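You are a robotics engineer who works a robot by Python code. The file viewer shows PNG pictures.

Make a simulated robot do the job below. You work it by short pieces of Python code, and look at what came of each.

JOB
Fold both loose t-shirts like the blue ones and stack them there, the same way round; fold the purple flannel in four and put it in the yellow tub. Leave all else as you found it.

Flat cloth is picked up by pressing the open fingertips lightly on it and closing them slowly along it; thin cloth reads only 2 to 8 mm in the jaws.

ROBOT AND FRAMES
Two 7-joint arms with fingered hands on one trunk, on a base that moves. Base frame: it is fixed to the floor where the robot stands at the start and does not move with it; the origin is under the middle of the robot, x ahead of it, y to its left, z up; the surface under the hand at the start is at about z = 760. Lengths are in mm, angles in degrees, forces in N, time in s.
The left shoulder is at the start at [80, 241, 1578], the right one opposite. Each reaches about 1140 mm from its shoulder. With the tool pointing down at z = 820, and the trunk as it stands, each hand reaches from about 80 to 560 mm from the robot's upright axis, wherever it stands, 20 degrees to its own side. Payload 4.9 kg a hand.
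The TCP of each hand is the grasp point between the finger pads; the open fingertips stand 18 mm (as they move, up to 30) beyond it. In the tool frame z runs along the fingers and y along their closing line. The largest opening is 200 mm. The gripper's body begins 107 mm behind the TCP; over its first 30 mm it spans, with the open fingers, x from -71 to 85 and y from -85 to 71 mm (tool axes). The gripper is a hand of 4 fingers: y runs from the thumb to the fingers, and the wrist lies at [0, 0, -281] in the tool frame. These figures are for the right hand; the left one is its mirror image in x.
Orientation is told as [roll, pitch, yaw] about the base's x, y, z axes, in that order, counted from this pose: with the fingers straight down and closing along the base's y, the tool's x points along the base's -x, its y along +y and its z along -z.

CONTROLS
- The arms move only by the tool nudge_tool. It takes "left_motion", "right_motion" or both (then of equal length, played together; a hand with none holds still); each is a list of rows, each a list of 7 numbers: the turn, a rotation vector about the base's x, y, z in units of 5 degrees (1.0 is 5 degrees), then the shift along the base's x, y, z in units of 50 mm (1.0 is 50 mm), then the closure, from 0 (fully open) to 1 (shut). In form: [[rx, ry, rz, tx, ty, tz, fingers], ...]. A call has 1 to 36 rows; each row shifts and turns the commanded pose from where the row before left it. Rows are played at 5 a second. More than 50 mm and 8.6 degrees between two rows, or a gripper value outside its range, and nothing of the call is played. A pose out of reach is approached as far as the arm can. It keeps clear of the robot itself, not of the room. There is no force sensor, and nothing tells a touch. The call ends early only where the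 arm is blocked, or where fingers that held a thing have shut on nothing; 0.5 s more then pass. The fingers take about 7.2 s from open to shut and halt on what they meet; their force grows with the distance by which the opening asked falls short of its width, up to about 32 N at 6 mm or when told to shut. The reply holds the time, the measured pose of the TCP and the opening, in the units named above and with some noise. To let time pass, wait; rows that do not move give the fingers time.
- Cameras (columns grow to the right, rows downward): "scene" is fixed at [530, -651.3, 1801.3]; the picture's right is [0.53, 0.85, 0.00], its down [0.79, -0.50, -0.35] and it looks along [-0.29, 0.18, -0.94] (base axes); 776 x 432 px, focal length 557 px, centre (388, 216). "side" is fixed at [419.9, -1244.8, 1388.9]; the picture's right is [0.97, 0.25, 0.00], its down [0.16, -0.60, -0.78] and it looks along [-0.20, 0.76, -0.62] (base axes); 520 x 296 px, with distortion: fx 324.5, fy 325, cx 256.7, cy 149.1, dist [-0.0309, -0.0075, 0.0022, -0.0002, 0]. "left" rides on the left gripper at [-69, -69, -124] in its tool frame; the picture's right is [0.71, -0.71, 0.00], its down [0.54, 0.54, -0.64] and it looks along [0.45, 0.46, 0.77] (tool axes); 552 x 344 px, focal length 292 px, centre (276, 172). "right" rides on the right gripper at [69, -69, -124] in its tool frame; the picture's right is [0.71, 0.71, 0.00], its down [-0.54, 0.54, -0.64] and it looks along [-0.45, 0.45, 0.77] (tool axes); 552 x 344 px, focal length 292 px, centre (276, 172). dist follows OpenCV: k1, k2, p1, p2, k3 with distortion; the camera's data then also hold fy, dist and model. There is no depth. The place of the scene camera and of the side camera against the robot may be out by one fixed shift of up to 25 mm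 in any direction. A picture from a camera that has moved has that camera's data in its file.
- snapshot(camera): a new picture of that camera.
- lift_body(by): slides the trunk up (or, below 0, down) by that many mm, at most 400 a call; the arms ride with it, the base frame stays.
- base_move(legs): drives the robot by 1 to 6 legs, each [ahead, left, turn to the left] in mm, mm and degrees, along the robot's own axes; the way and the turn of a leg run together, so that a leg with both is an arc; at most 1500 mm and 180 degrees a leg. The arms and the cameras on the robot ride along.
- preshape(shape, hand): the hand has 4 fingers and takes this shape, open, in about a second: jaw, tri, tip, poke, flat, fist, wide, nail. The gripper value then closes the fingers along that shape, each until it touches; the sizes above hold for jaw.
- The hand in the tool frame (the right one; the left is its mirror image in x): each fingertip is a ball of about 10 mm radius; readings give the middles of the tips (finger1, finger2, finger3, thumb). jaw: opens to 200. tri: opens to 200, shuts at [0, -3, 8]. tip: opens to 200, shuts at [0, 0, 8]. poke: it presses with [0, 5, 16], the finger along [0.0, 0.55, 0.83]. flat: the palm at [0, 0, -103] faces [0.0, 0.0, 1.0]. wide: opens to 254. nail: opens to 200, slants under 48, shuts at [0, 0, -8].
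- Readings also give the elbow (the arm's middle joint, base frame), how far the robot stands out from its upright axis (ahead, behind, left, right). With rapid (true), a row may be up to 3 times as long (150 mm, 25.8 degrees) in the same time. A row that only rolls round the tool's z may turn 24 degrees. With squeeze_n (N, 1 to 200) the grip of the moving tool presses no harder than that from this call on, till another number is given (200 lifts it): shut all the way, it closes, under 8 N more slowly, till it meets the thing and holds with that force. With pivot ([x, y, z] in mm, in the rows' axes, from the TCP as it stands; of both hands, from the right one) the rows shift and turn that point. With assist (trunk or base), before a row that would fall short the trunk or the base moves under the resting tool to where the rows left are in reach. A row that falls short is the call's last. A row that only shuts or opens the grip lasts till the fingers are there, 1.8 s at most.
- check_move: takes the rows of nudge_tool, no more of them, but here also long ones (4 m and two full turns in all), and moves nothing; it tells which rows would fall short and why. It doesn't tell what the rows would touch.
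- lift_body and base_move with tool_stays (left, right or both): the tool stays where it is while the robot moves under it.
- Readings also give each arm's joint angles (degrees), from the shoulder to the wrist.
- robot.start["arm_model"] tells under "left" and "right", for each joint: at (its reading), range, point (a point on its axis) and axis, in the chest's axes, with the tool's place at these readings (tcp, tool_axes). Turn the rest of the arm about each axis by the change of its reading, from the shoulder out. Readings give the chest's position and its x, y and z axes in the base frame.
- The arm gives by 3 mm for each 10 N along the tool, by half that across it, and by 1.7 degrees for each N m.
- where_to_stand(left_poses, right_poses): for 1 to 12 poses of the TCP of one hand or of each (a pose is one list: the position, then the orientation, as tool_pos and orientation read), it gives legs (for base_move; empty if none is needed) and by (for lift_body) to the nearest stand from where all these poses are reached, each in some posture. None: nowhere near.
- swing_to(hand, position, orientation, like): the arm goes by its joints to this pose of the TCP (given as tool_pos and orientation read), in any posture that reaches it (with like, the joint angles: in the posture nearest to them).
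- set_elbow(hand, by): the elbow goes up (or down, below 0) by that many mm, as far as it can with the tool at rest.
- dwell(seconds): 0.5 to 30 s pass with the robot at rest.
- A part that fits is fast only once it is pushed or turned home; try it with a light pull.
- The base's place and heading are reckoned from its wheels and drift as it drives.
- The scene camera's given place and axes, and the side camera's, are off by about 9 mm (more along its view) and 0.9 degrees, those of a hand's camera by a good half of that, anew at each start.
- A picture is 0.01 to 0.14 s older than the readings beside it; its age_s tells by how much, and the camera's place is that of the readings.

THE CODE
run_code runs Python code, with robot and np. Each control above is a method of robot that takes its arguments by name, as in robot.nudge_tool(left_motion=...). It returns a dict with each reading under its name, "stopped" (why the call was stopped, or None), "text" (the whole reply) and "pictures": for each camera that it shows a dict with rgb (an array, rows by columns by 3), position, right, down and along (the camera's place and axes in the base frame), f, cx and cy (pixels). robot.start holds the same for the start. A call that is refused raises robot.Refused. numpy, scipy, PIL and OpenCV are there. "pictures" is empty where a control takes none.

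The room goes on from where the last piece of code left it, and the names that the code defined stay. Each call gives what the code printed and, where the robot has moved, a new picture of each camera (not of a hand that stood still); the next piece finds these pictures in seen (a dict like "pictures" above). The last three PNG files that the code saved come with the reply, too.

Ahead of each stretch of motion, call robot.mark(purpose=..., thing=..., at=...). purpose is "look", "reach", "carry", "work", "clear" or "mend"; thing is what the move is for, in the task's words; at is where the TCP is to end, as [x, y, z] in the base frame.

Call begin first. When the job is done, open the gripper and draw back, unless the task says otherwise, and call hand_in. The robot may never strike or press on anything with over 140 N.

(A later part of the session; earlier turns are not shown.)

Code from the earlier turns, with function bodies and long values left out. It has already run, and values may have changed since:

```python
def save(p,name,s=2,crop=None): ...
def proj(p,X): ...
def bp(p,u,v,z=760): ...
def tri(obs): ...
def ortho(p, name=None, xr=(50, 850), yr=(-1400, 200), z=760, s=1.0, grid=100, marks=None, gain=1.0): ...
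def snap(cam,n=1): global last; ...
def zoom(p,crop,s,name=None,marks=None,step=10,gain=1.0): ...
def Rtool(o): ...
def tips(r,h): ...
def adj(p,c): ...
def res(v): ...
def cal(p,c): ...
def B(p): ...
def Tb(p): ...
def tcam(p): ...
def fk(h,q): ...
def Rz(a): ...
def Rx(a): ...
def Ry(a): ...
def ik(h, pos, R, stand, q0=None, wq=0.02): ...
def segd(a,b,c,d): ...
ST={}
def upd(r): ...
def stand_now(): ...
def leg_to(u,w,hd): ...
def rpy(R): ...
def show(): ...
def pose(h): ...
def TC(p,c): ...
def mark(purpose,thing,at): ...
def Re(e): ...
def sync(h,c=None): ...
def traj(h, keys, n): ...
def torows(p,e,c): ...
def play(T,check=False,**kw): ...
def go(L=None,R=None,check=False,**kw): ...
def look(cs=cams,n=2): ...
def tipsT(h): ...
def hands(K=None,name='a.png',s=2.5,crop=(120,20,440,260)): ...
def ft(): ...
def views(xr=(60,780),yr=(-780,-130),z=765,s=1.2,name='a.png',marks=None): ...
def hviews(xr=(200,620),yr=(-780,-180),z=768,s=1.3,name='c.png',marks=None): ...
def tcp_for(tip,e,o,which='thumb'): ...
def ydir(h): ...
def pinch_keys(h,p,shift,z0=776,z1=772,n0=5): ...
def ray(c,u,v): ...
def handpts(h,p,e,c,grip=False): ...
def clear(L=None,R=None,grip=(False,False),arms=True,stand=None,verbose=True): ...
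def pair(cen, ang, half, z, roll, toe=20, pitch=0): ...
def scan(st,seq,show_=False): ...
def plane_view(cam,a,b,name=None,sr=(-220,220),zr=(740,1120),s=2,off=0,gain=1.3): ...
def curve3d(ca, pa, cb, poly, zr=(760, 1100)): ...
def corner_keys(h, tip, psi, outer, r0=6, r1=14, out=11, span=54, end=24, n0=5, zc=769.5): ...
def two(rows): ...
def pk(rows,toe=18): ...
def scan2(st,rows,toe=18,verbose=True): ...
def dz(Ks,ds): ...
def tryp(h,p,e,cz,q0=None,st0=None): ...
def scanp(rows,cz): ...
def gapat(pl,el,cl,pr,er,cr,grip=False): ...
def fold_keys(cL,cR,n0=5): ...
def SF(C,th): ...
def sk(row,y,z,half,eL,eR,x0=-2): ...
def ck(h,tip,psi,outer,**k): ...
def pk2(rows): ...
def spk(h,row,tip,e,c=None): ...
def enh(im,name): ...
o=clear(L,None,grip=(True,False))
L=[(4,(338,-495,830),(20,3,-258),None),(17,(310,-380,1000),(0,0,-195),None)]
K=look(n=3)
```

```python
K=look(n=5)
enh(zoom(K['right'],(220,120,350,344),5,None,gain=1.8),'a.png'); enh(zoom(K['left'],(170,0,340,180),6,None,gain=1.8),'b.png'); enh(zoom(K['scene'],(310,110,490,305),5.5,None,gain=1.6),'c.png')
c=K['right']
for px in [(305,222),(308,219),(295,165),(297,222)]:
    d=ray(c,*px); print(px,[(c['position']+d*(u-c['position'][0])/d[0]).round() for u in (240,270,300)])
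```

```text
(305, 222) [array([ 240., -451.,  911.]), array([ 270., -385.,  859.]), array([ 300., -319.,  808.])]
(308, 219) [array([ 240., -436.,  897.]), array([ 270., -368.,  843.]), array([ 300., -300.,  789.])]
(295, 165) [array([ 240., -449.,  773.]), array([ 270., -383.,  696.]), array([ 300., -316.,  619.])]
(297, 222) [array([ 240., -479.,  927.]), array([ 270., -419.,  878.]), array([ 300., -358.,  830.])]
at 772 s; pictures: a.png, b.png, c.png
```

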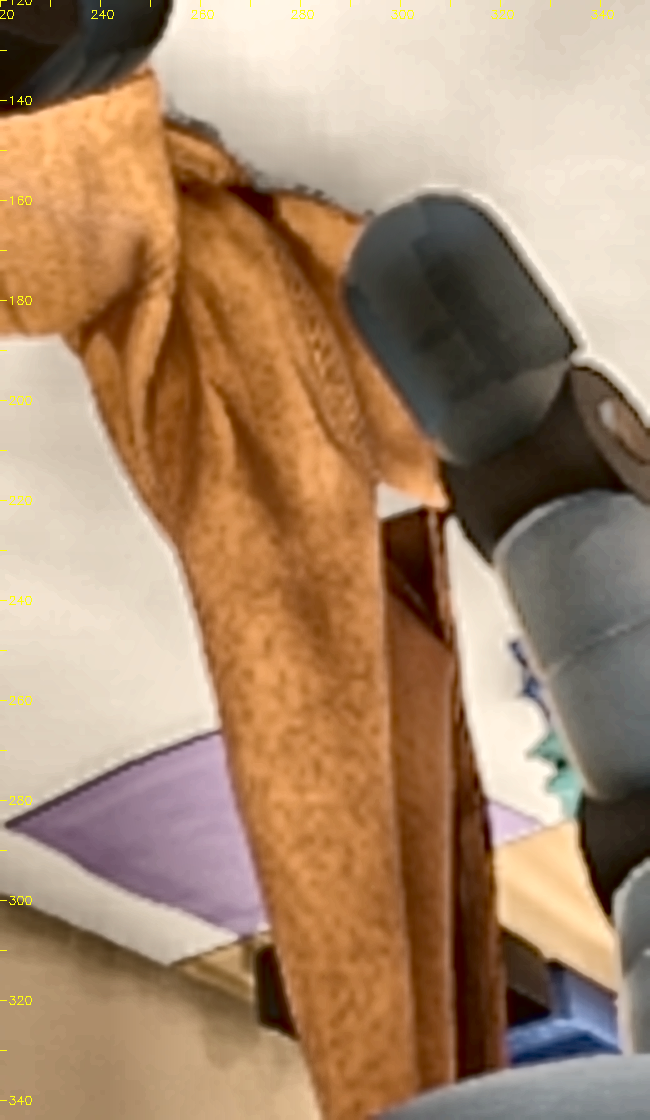

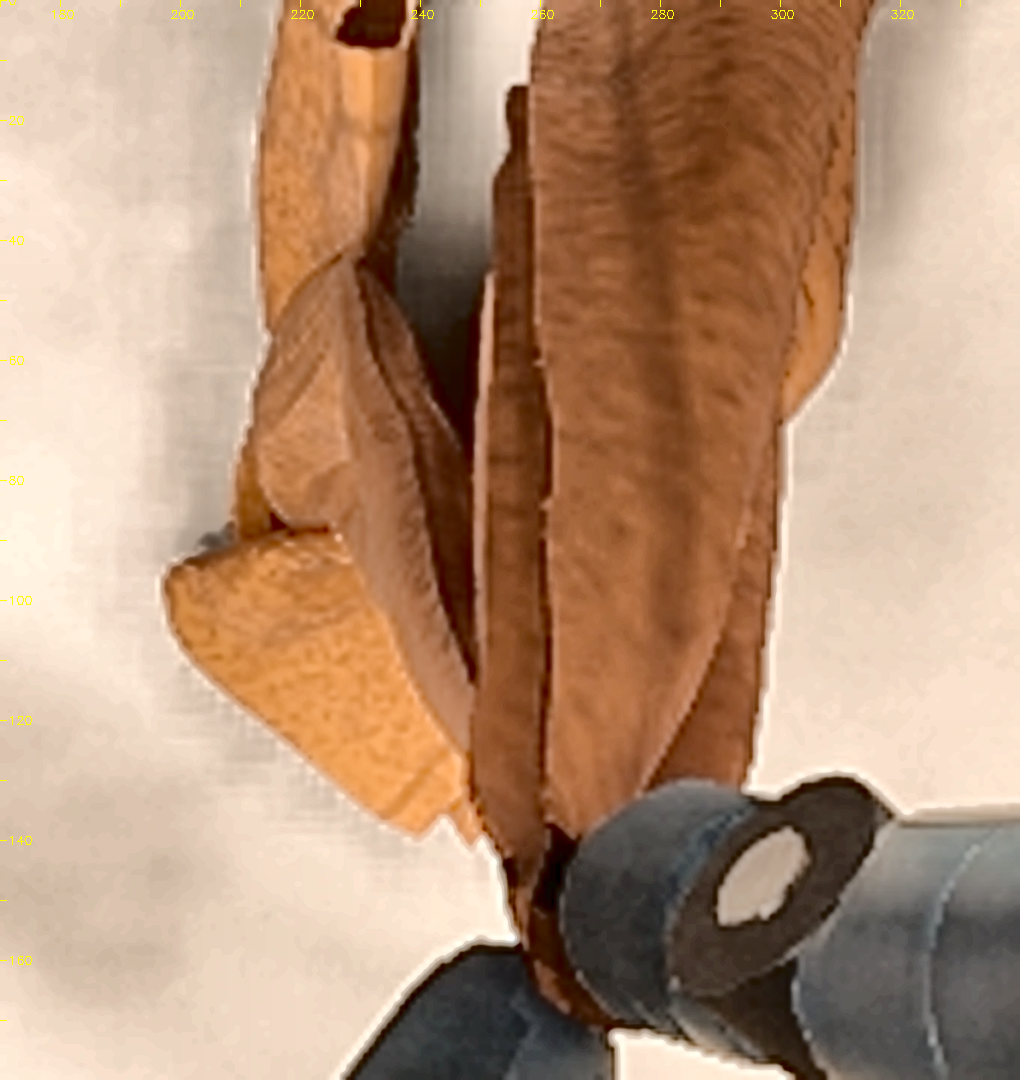

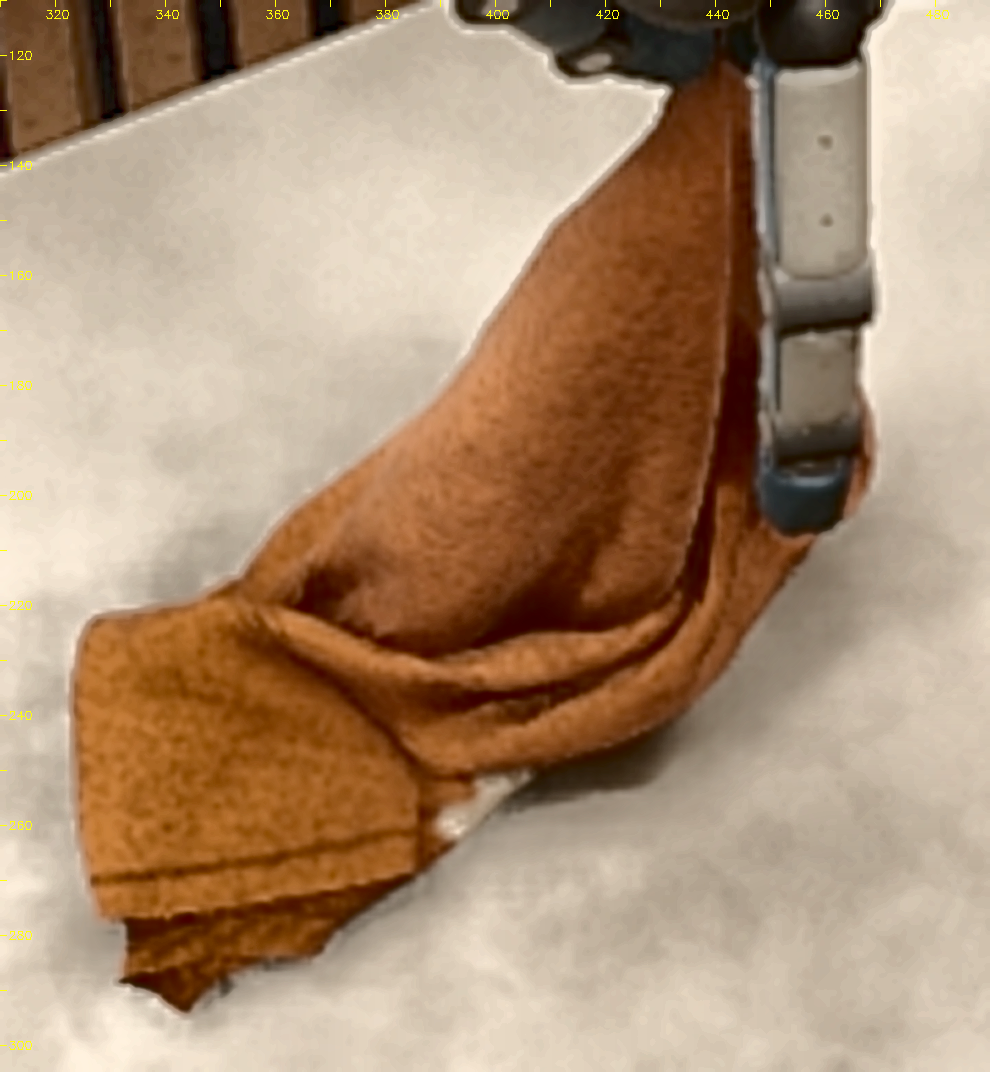

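```python
L=[(4,(335,-420,1095),(-2,0,-185),None),(10,(470,-440,1010),(-6,0,-160),None),(16,(565,-445,915),(-10,0,-145),None)]
R=[(6,(140,-680,1040),(5,0,14),None),(16,(200,-470,930),(0,0,30),None)]
o=clear(L,R,grip=(True,False))
if o[:,1].min()>20 and o[:,4:6].max()<2:
    mark('reach','orange t-shirt',R[-1][1]); r=go(L,R)
K=look(n=3); enh(zoom(K['side'],(170,60,400,240),5,None,gain=1.3),'a.png'); enh(zoom(K['right'],(0,0,552,344),2.5,None,gain=1.3),'b.png')
```

```text
gap [253 245 227 206 189 177 170 157 121  86  60  52  71 102 112 130 134]
zmin 893.0 910.0
ikerr 0.0 0.0 L j6 -102.0 -67.0 j7 -42.0 -31.0 R j6 -89.0 -74.0 j7 -110.0 -92.0
left max step mm/deg 30.8 4.7 rows 16
right max step mm/deg 33.9 2.3 rows 16
left err [-0.7 -0.   0.2]
right err [-0.9 -0.2  0.3]
left T [ 564.3 -445.   915.2] rpy [ -10.     0.3 -145.3] w 18.8 q [-33.  34.  48.  30. -36. -66. -31.] elb [ 289. -349. 1444.]
right T [ 199.1 -470.2  930.3] rpy [ 0.   0.  29.7] w 34.4 q [-32. -18. -11.  92.  -4. -74. -92.] elb [-142. -658. 1363.]
t 775.3 stand [ -54.3 -382.2  -14.9 1800.3] stopped None
at 776 s; pictures: scene, right, left, side, a.png, b.png
```

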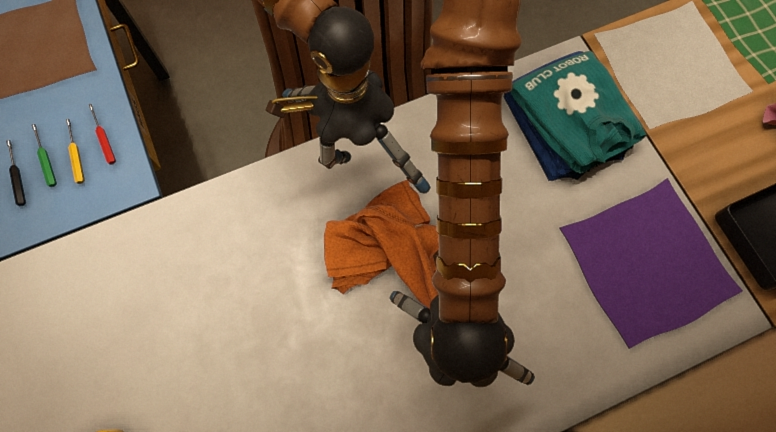

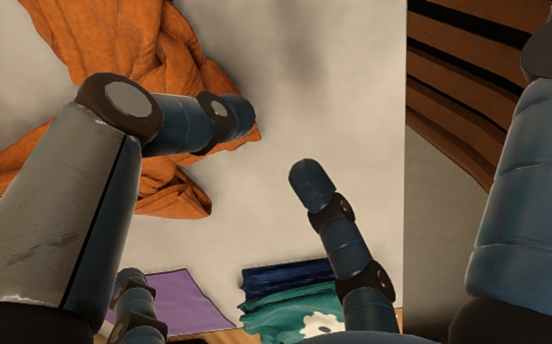

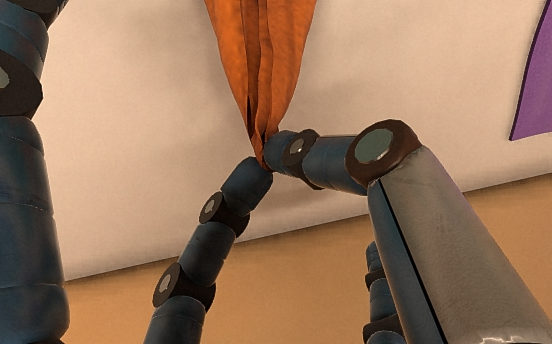

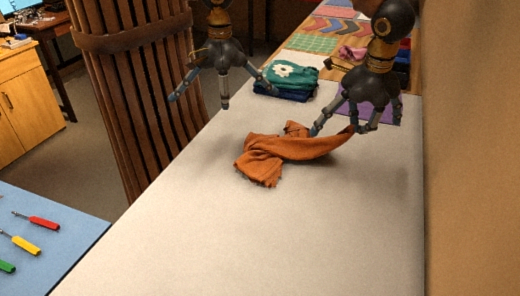

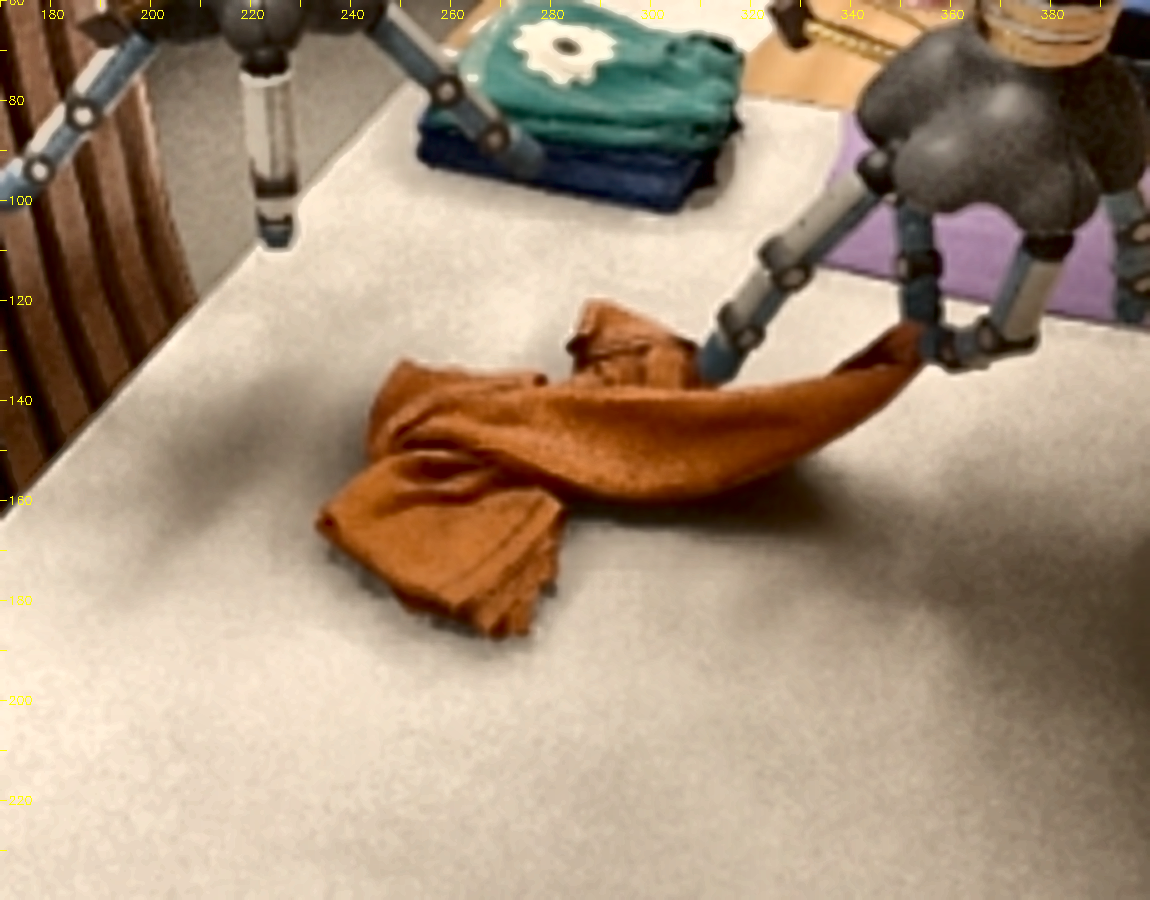

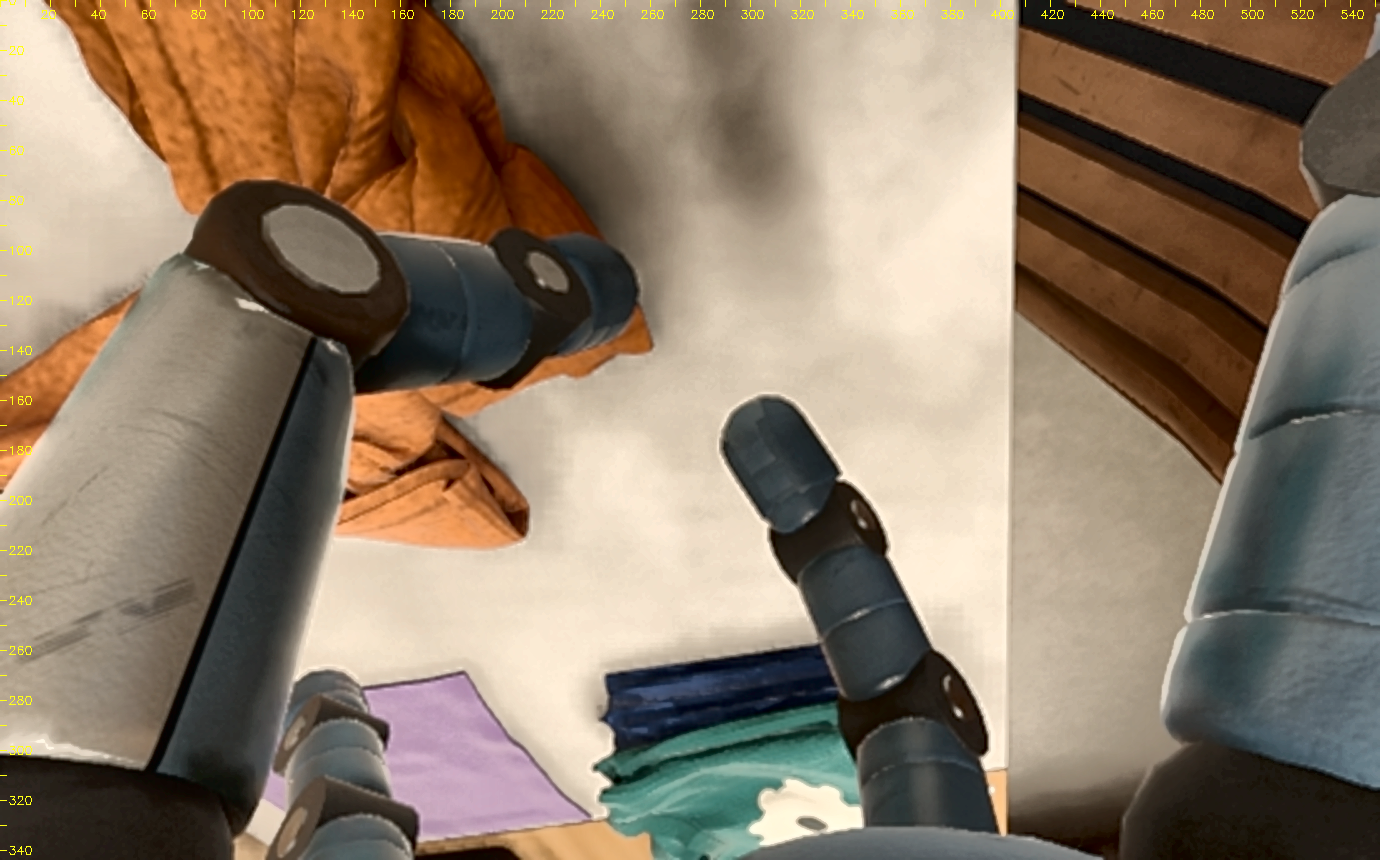

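```python
K=look(n=6)
enh(zoom(K['right'],(120,140,240,235),10,None,gain=1.1),'a.png'); enh(zoom(K['side'],(265,105,335,165),14,None,gain=1.3,step=5),'b.png')
print([bp(K['right'],u,v,z_).round() for u,v,z_ in [(211,212,765),(203,218,780),(184,184,770),(176,167,765),(135,212,790)]])
print(tri([(K['right'],211,210),(K['side'],283.5,129)]),tri([(K['right'],203,218),(K['side'],288,120)]))
```

```text
[array([ 345., -280.,  765.]), array([ 352., -286.,  780.]), array([ 355., -344.,  770.]), array([ 355., -369.,  765.]), array([ 427., -331.,  790.])]
(array([ 333.5, -303. ,  766.6]), [13.025008816787503, 13.025008816787558]) (array([ 342.1, -302. ,  792.8]), [2.0250759856133485, 2.0250759856133214])
at 776 s; pictures: a.png, b.png
```

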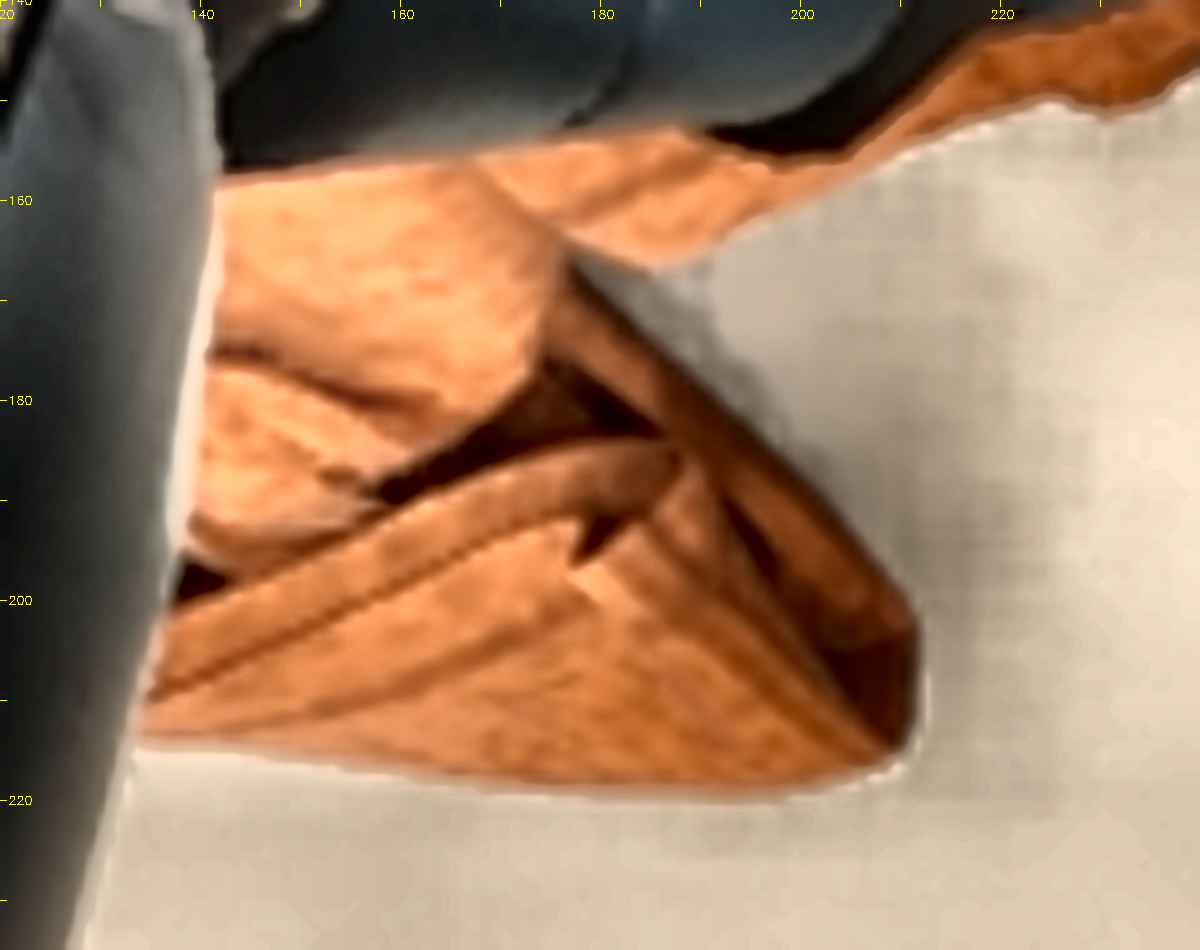

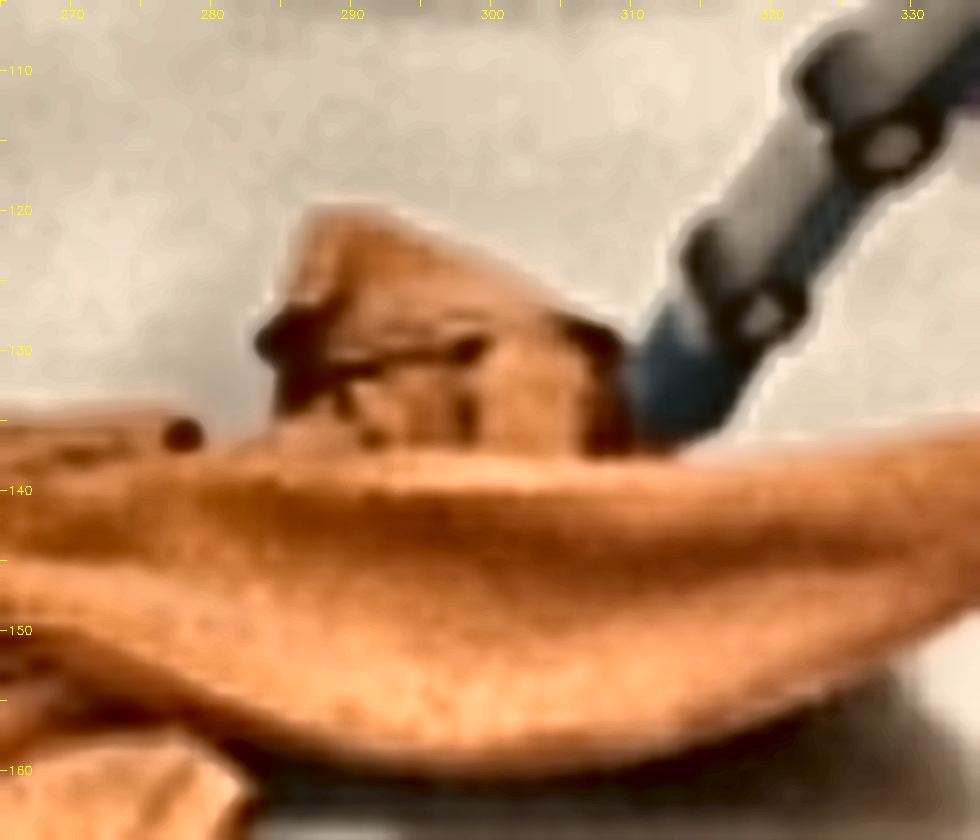

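```python
R=[(5,(260,-425,905),(12,-4,5),None),(11,(330,-375,845),(32,-10,-22),0.82)]
o=clear(None,R,grip=(True,False))
if o[:,1].min()>20 and o[:,4:6].max()<2:
    mark('reach','orange t-shirt',R[-1][1]); r=go(None,R)
K1=K; K=look(n=4); enh(zoom(K['right'],(150,0,420,220),5,None,gain=1.3),'a.png'); zoom(K['side'],(220,80,380,200),6,'b.png',gain=1.3);
```

```text
gap [134 129 115 101  89  82  77  71  61  55  50  49]
zmin 893.0 812.0
ikerr 0.0 0.0 L j6 -66.0 -66.0 j7 -31.0 -31.0 R j6 -74.0 -28.0 j7 -91.0 -71.0
right max step mm/deg 23.1 7.3 rows 11
right err [-0.5 -0.6  0.3]
left T [ 565.2 -444.5  914.7] rpy [ -10.     0.3 -145.3] w 18.8 q [-32.  34.  48.  30. -36. -66. -31.] elb [ 290. -349. 1444.]
right T [ 329.5 -375.6  845.3] rpy [ 31.9  -9.7 -22.1] w 35.6 q [-22.  -7. -15.  62.  31. -30. -73.] elb [ -54. -627. 1352.]
t 779.0 stand [ -54.3 -382.2  -14.9 1800.3] stopped None
at 779 s; pictures: scene, right, side, a.png, b.png
```

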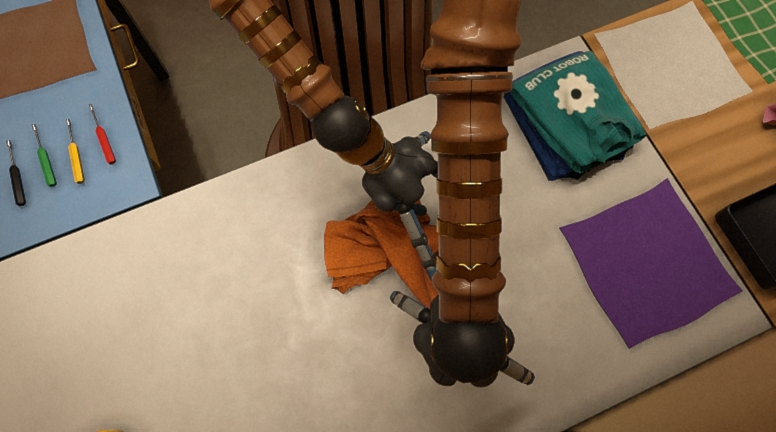

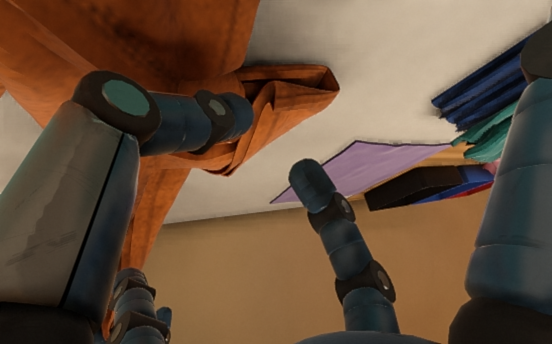

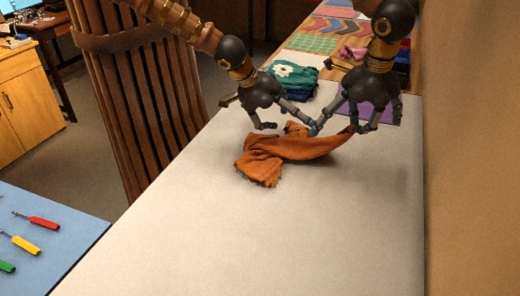

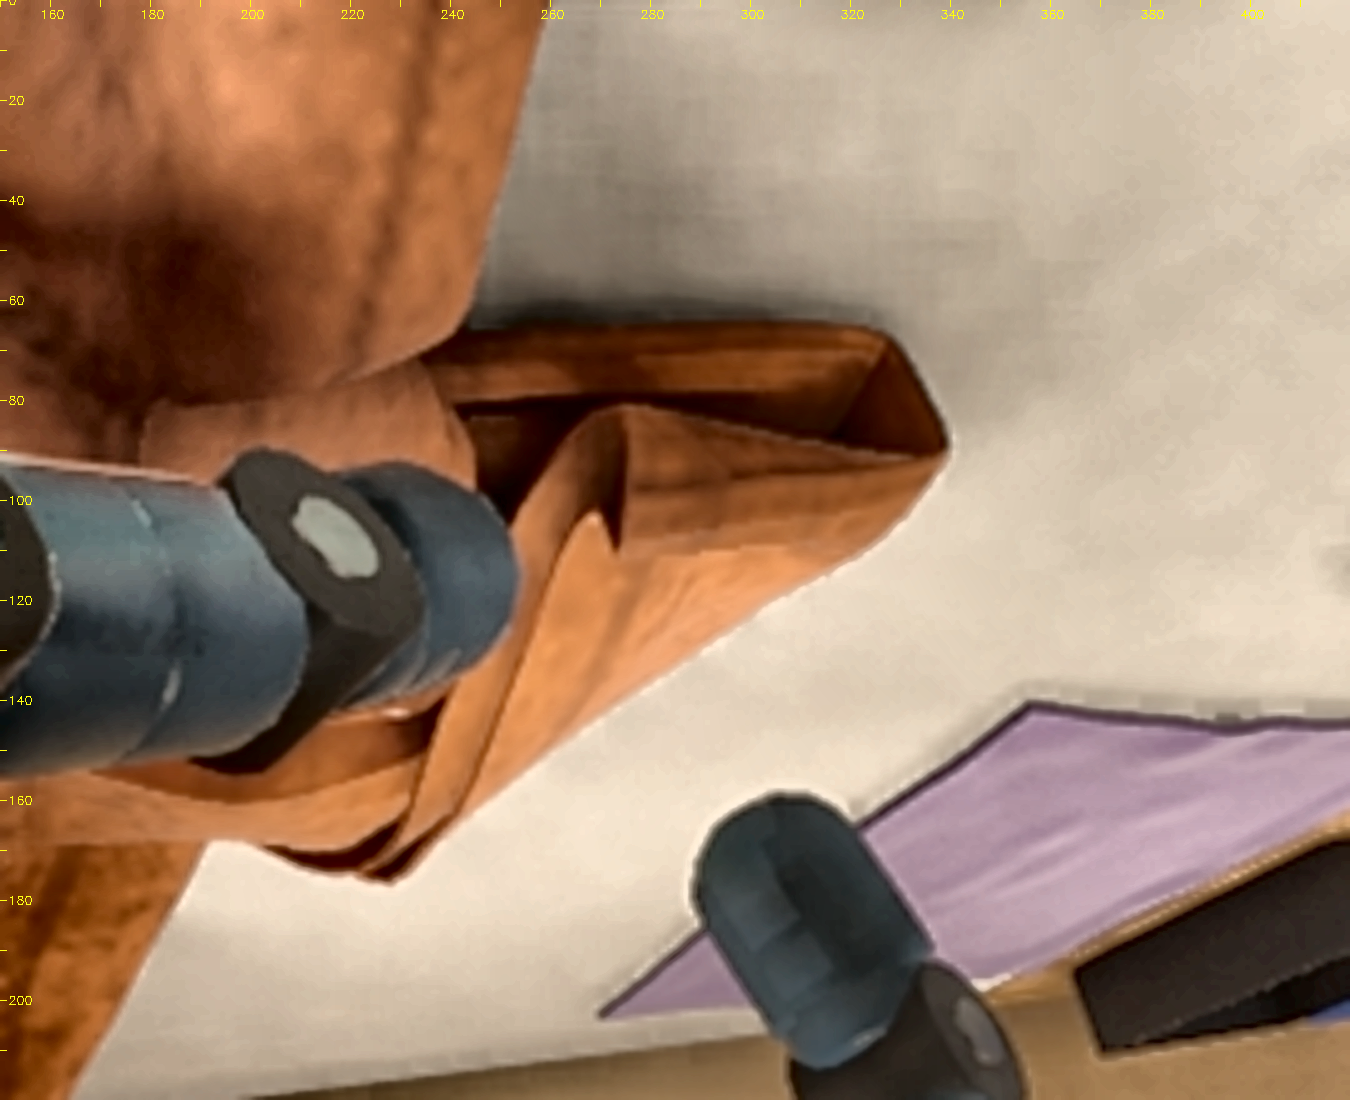

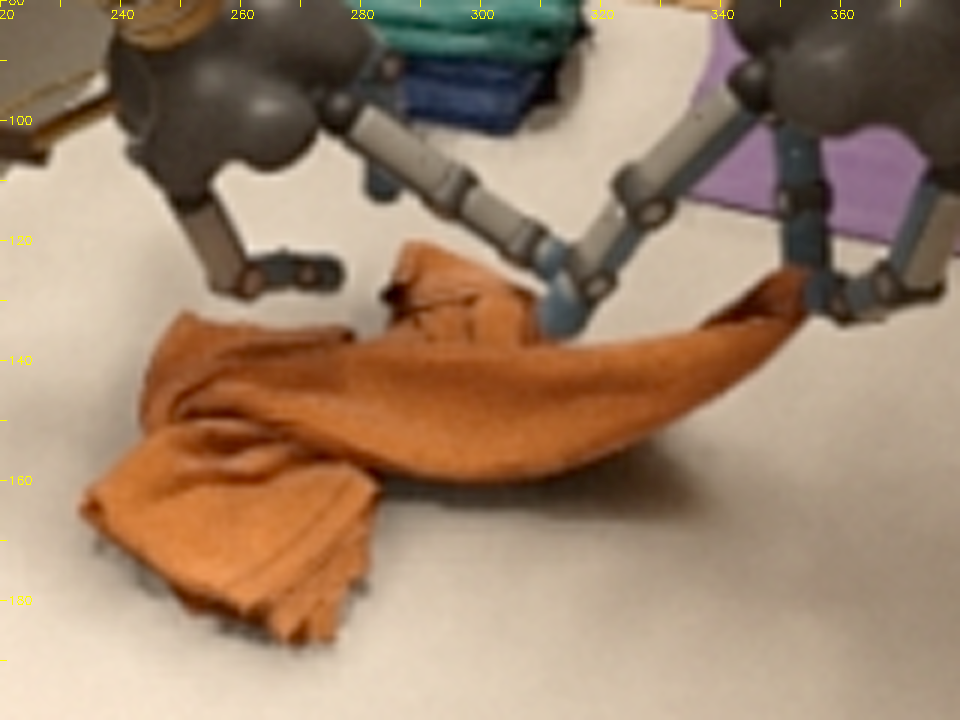

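```python
for nm,a,b in [('loop low',(187.5,185),(275,81)),('loop top',(177,197),(274,111)),('top edge end',(178,192),(269,102)),('fold top',(210,215),(339,91)),('fold low',(212,202),(327,66)),('bump',(174,177),(244,92))]:
    print(nm,tri([(K1['right'],*a),(K['right'],*b)]))
print(tipsT('right').round(),tipsT('left').round())
```

```text
loop low (array([ 351.1, -340.3,  770.5]), [1.1580486858458565, 1.1580486858458743])
loop top (array([ 360. , -341.6,  790.9]), [0.6687286213013113, 0.668728621301399])
top edge end (array([ 360. , -343.4,  783.3]), [0.36776021586338925, 0.36776021586336155])
fold top (array([ 338.1, -292. ,  783. ]), [0.5748744767645577, 0.5748744767644671])
fold low (array([ 341.2, -290. ,  755.4]), [0.2212198814120723, 0.22121988141197835])
bump (array([ 353.8, -366.5,  782.1]), [0.5519829992769572, 0.5519829992768969])
[[ 195. -327.  831.]
 [ 339. -350.  853.]
 [ 457. -434.  879.]
 [ 325. -395.  824.]] [[ 469. -509.  908.]
 [ 569. -452.  911.]
 [ 660. -378.  910.]
 [ 559. -435.  913.]]
at 779 s; pictures: none, as the robot has not moved
```

```python
ps=-50
e0=(16,-8,ps); e1=(22,-8,ps)
p0=tcp_for((341,-351,779),e0,35,'thumb'); p1=tcp_for((358,-337,778.5),e1,2,'thumb'); pm=tcp_for((350,-344,778.5),(18,-8,ps),18,'thumb')
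R=[(5,p0+[-3,-3,28],(19,-8,ps+3),0.825),(8,p0,e0,0.825)]
R2=[(4,pm,(18,-8,ps),0.91),(8,p1,e1,1.0),(12,None,None,1.0)]
o=clear(None,R,grip=(True,False))
if o[:,1].min()>15:
    mark('reach','orange t-shirt',p0); r=go(None,R)
    K=look(['right','side'],n=3); enh(zoom(K['right'],(150,40,420,260),5,None,gain=1.5),'a.png'); print(tipsT('right').round())
```

```text
gap [49 49 50 53 57 60 63 67 69]
zmin 893.0 767.0
ikerr 0.0 0.0 L j6 -66.0 -66.0 j7 -31.0 -31.0 R j6 -36.0 -27.0 j7 -72.0 23.0
right max step mm/deg 14.0 8.3 rows 8
right err [-0.5  0.3  0.1]
left T [ 565.7 -444.   914.4] rpy [ -10.     0.3 -145.3] w 18.8 q [-33.  34.  48.  30. -36. -66. -31.] elb [ 289. -349. 1444.]
right T [ 357.7 -333.5  794.2] rpy [ 15.8  -8.  -50.1] w 35.6 q [-38.  15. -34.  33.  -7. -33.  22.] elb [  87. -555. 1377.]
t 781.6 stand [ -54.3 -382.2  -14.9 1800.2] stopped None
[[ 264. -225.  785.]
 [ 380. -315.  794.]
 [ 446. -444.  825.]
 [ 340. -351.  779.]]
at 782 s; pictures: scene, right, side, a.png
```

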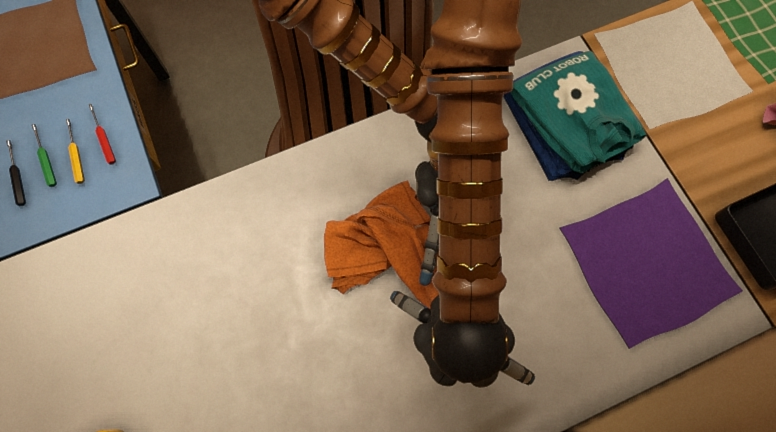

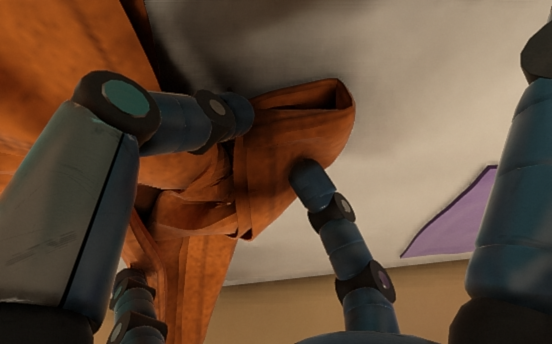

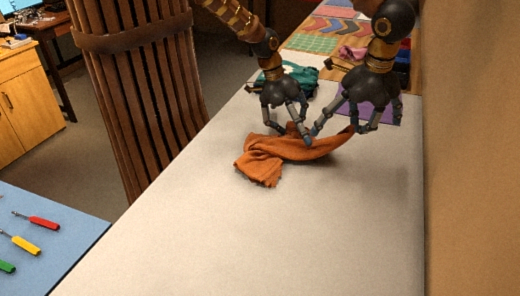

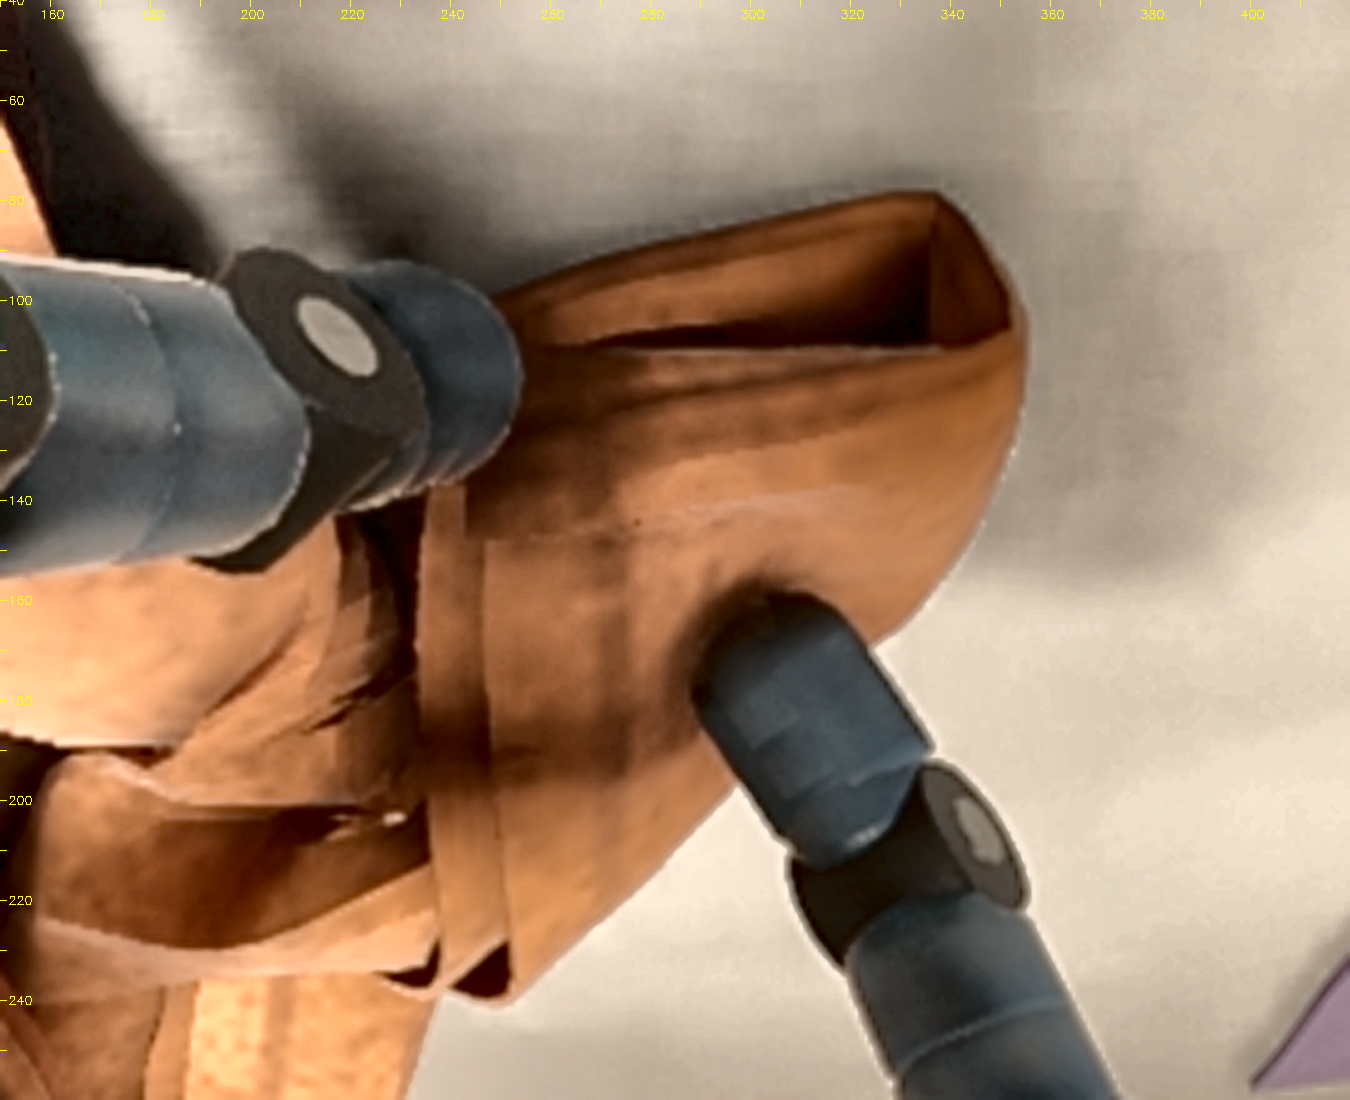

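```python
r=go(None,R2,squeeze_n=9)
K=look(['right','side'],n=3); enh(zoom(K['right'],(150,40,420,260),5,None,gain=1.5),'a.png'); print(tipsT('right').round())
```

```text
right max step mm/deg 1.2 1.3 rows 12
right err [-0.5 -0.7  0.7]
left T [ 565.6 -444.1  914.6] rpy [ -10.     0.3 -145.3] w 18.8 q [-33.  34.  48.  30. -36. -66. -31.] elb [ 289. -349. 1444.]
right T [ 362.  -331.8  790.6] rpy [ 21.7  -8.  -50.1] w 20.4 q [-37.  13. -34.  33. -14. -26.  27.] elb [  77. -563. 1373.]
t 784.4 stand [ -54.3 -382.2  -14.9 1800.3] stopped None
[[ 280. -234.  772.]
 [ 369. -326.  791.]
 [ 443. -428.  807.]
 [ 354. -341.  781.]]
at 784 s; pictures: scene, right, side, a.png
```

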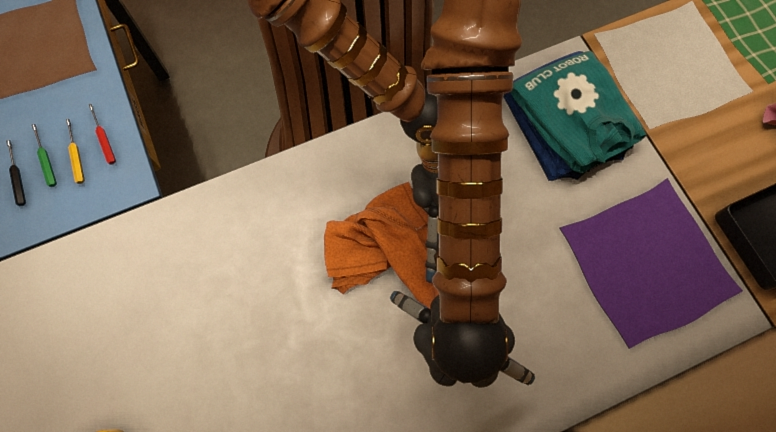

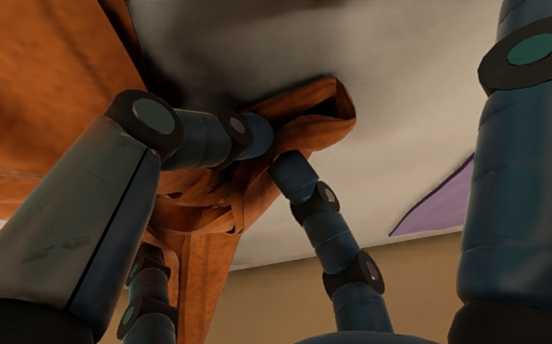

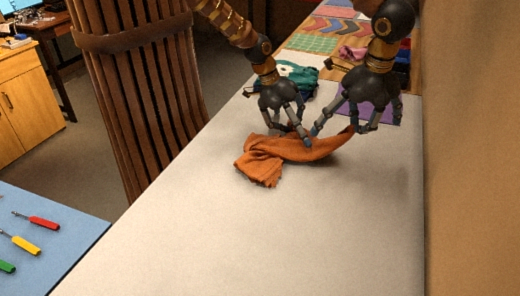

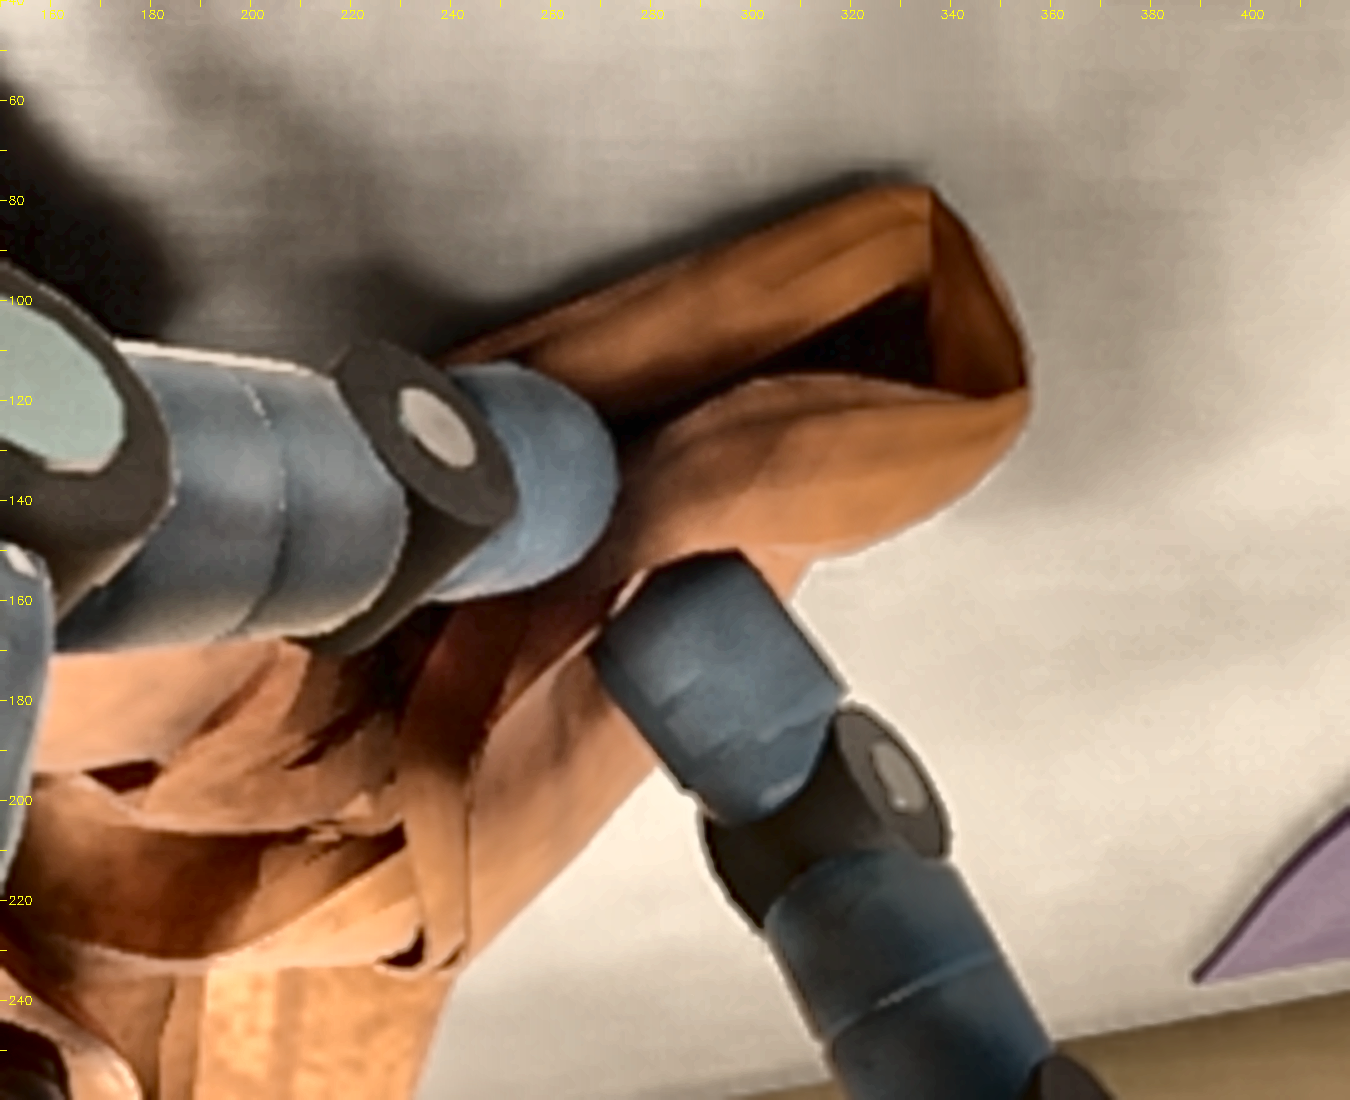

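```python
R=[(4,(345,-332,845),(21,-5,-49),None),(10,(240,-360,1010),(18,0,-46),None),(20,(212,-380,1300),(14,0,-45),None)]
L=[(4,(560,-435,935),(-11,0,-144),None),(10,(530,-390,1040),(-14,0,-138),None),(20,(522,-380,1300),(-24,0,-135),None)]
o=clear(L,R,grip=(True,True)); print(o[:,6].round(),o[:,8].round())
for rl,rr in ((24,14),(14,24),(10,14),(0,0)):
    print(rl,rr,tryp('left',(522,-380,1300),(-rl,0,-135),1800),tryp('right',(212,-380,1300),(rr,0,-45),1800))
go(L,R,check=True);
```

```text
gap [  84   82   78   74   71   69   72   79   73   53   36   16   -3  -15  -42  -91  -92 -102 -101  -92  -89]
zmin 893.0 756.0
ikerr 0.0 0.0 L j6 -114.0 -66.0 j7 -60.0 -31.0 R j6 -113.0 -25.0 j7 -12.0 30.0
[ -66.  -67.  -69.  -71.  -73.  -76.  -80.  -84.  -89.  -93.  -97. -101. -106. -111. -114. -114. -114. -114. -114. -114. -114.] [ -25.  -26.  -30.  -34.  -38.  -42.  -47.  -52.  -56.  -61.  -65.  -70.  -75.  -81.  -87.  -93.  -99. -104. -108. -111. -113.]
24 14 l (522, -380, 1300) cz1800 err 0 q [ -64   48   81   96  -69 -114  -60] elb [ 192 -494 1506] r (212, -380, 1300) cz1800 err 0 q [ -36  -15  -21  141   -5 -113   -6] elb [-113 -651 1358]
14 24 l (522, -380, 1300) cz1800 err 0 q [ -68   44   81  105  -58 -114  -61] elb [ 168 -478 1482] r (212, -380, 1300) cz1800 err 0 q [-40 -23 -16 144  -4 -98  -7] elb [-166 -686 1373]
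10 14 l (522, -380, 1300) cz1800 err 0 q [ -69   42   82  108  -53 -114  -60] elb [ 159 -469 1472] r (212, -380, 1300) cz1800 err 0 q [ -36  -15  -21  141   -5 -113   -6] elb [-113 -651 1358]
0 0 l (522, -380, 1300) cz1800 err 0 q [ -74   36   84  116  -40 -114  -57] elb [ 135 -438 1442] r (212, -380, 1300) cz1800 err 0 q [  35  -38  -73  133  -40 -114  -45] elb [-178 -407 1442]
left max step mm/deg 34.8 1.4 rows 20
right max step mm/deg 38.9 1.4 rows 20
every row is in reach
left fingertips at the last pose, as now bent (base frame): [[372.0, -520.0, 1294.0], [470.0, -458.0, 1295.0], [557.0, -379.0, 1295.0], [459.0, -442.0, 1301.0]]
right fingertips at the last pose, as now bent (base frame): [[81.0, -308.0, 1300.0], [167.0, -405.0, 1299.0], [236.0, -512.0, 1298.0], [149.0, -418.0, 1293.0]]
at 784 s; pictures: scene, side
```

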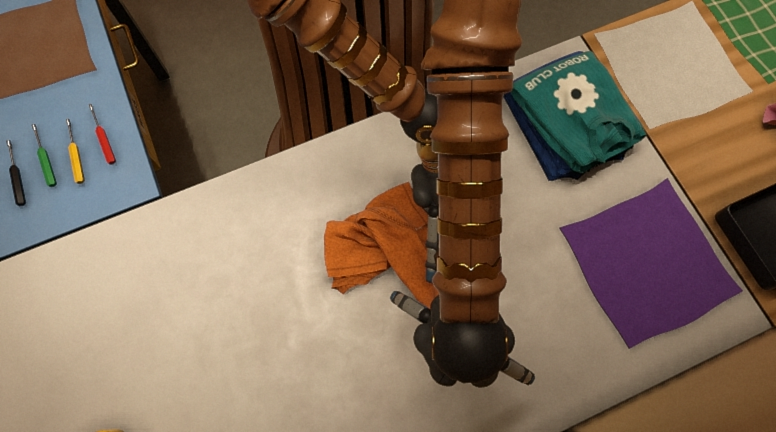

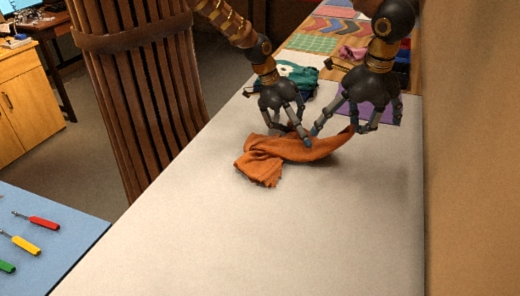

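```python
R=[(4,(345,-332,845),(21,-5,-49),None),(10,(240,-370,1000),(18,0,-46),None),(20,(210,-390,1300),(16,0,-45),None)]
L=[(4,(560,-430,935),(-4,0,-144),None),(10,(530,-370,1040),(14,0,-138),None),(20,(522,-370,1300),(26,0,-135),None)]
o=clear(L,R,grip=(True,True)); print(o[:,6].round(),o[:,8].round())
scanp([((k[1],k[2]),(m[1],m[2])) for k,m in zip(L,R)],1800)
```

```text
gap [ 84  81  77  72  68  65  66  73  84  94  97  98  99 100 101 100  99  98  98  97  97]
zmin 893.0 756.0
ikerr 0.0 0.0 L j6 -99.0 -66.0 j7 -37.0 -15.0 R j6 -109.0 -25.0 j7 -14.0 30.0
[-66. -67. -69. -71. -72. -74. -76. -77. -77. -77. -77. -78. -80. -82. -85. -88. -91. -94. -97. -99. -99.] [ -25.  -26.  -30.  -34.  -38.  -42.  -47.  -51.  -56.  -60.  -64.  -68.  -73.  -78.  -84.  -90.  -96. -101. -105. -108. -109.]
l    0 [-44  23  51  53 -22 -72 -36] elb [ 220 -325 1399]  r    0 [-30   2 -28  57  -7 -38   7] elb [  10 -605 1355]  
l    0 [-48  -5  39  94   9 -77 -24] elb [ 107 -151 1352]  r    0 [-32 -20 -17 101  -3 -64 -11] elb [-152 -661 1368]  
l    0 [ -46   -7   40  130   15 -100  -18] elb [ 101 -139 1352]  r    0 [ -34  -18  -22  143   -5 -110   -9] elb [-136 -656 1363]
at 784 s; pictures: none, as the robot has not moved
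```

```python
mark('carry','orange t-shirt',L[-1][1]); r=go(L,R)
K=look(n=3); zoom(K['side'],(150,0,420,220),4,'a.png',gain=1.3);
```

```text
left max step mm/deg 34.8 3.7 rows 20
right max step mm/deg 40.2 1.4 rows 20
left err [0.2 0.6 0.1]
right err [ 0.3 -0.8 -0.2]
left T [ 522.2 -369.4 1300.1] rpy [  26.     0.3 -134.7] w 18.4 q [-65.  -8.  56. 129.  15. -99. -14.] elb [ 109. -121. 1354.]
right T [ 210.3 -390.8 1299.8] rpy [ 16.   -0.1 -45. ] w 16.8 q [ -20.  -20.  -31.  143.   -8. -109.  -15.] elb [-164. -626. 1368.]
t 789.4 stand [ -54.3 -382.2  -14.9 1799.9] stopped None
at 795 s; pictures: scene, right, left, side, a.png
```

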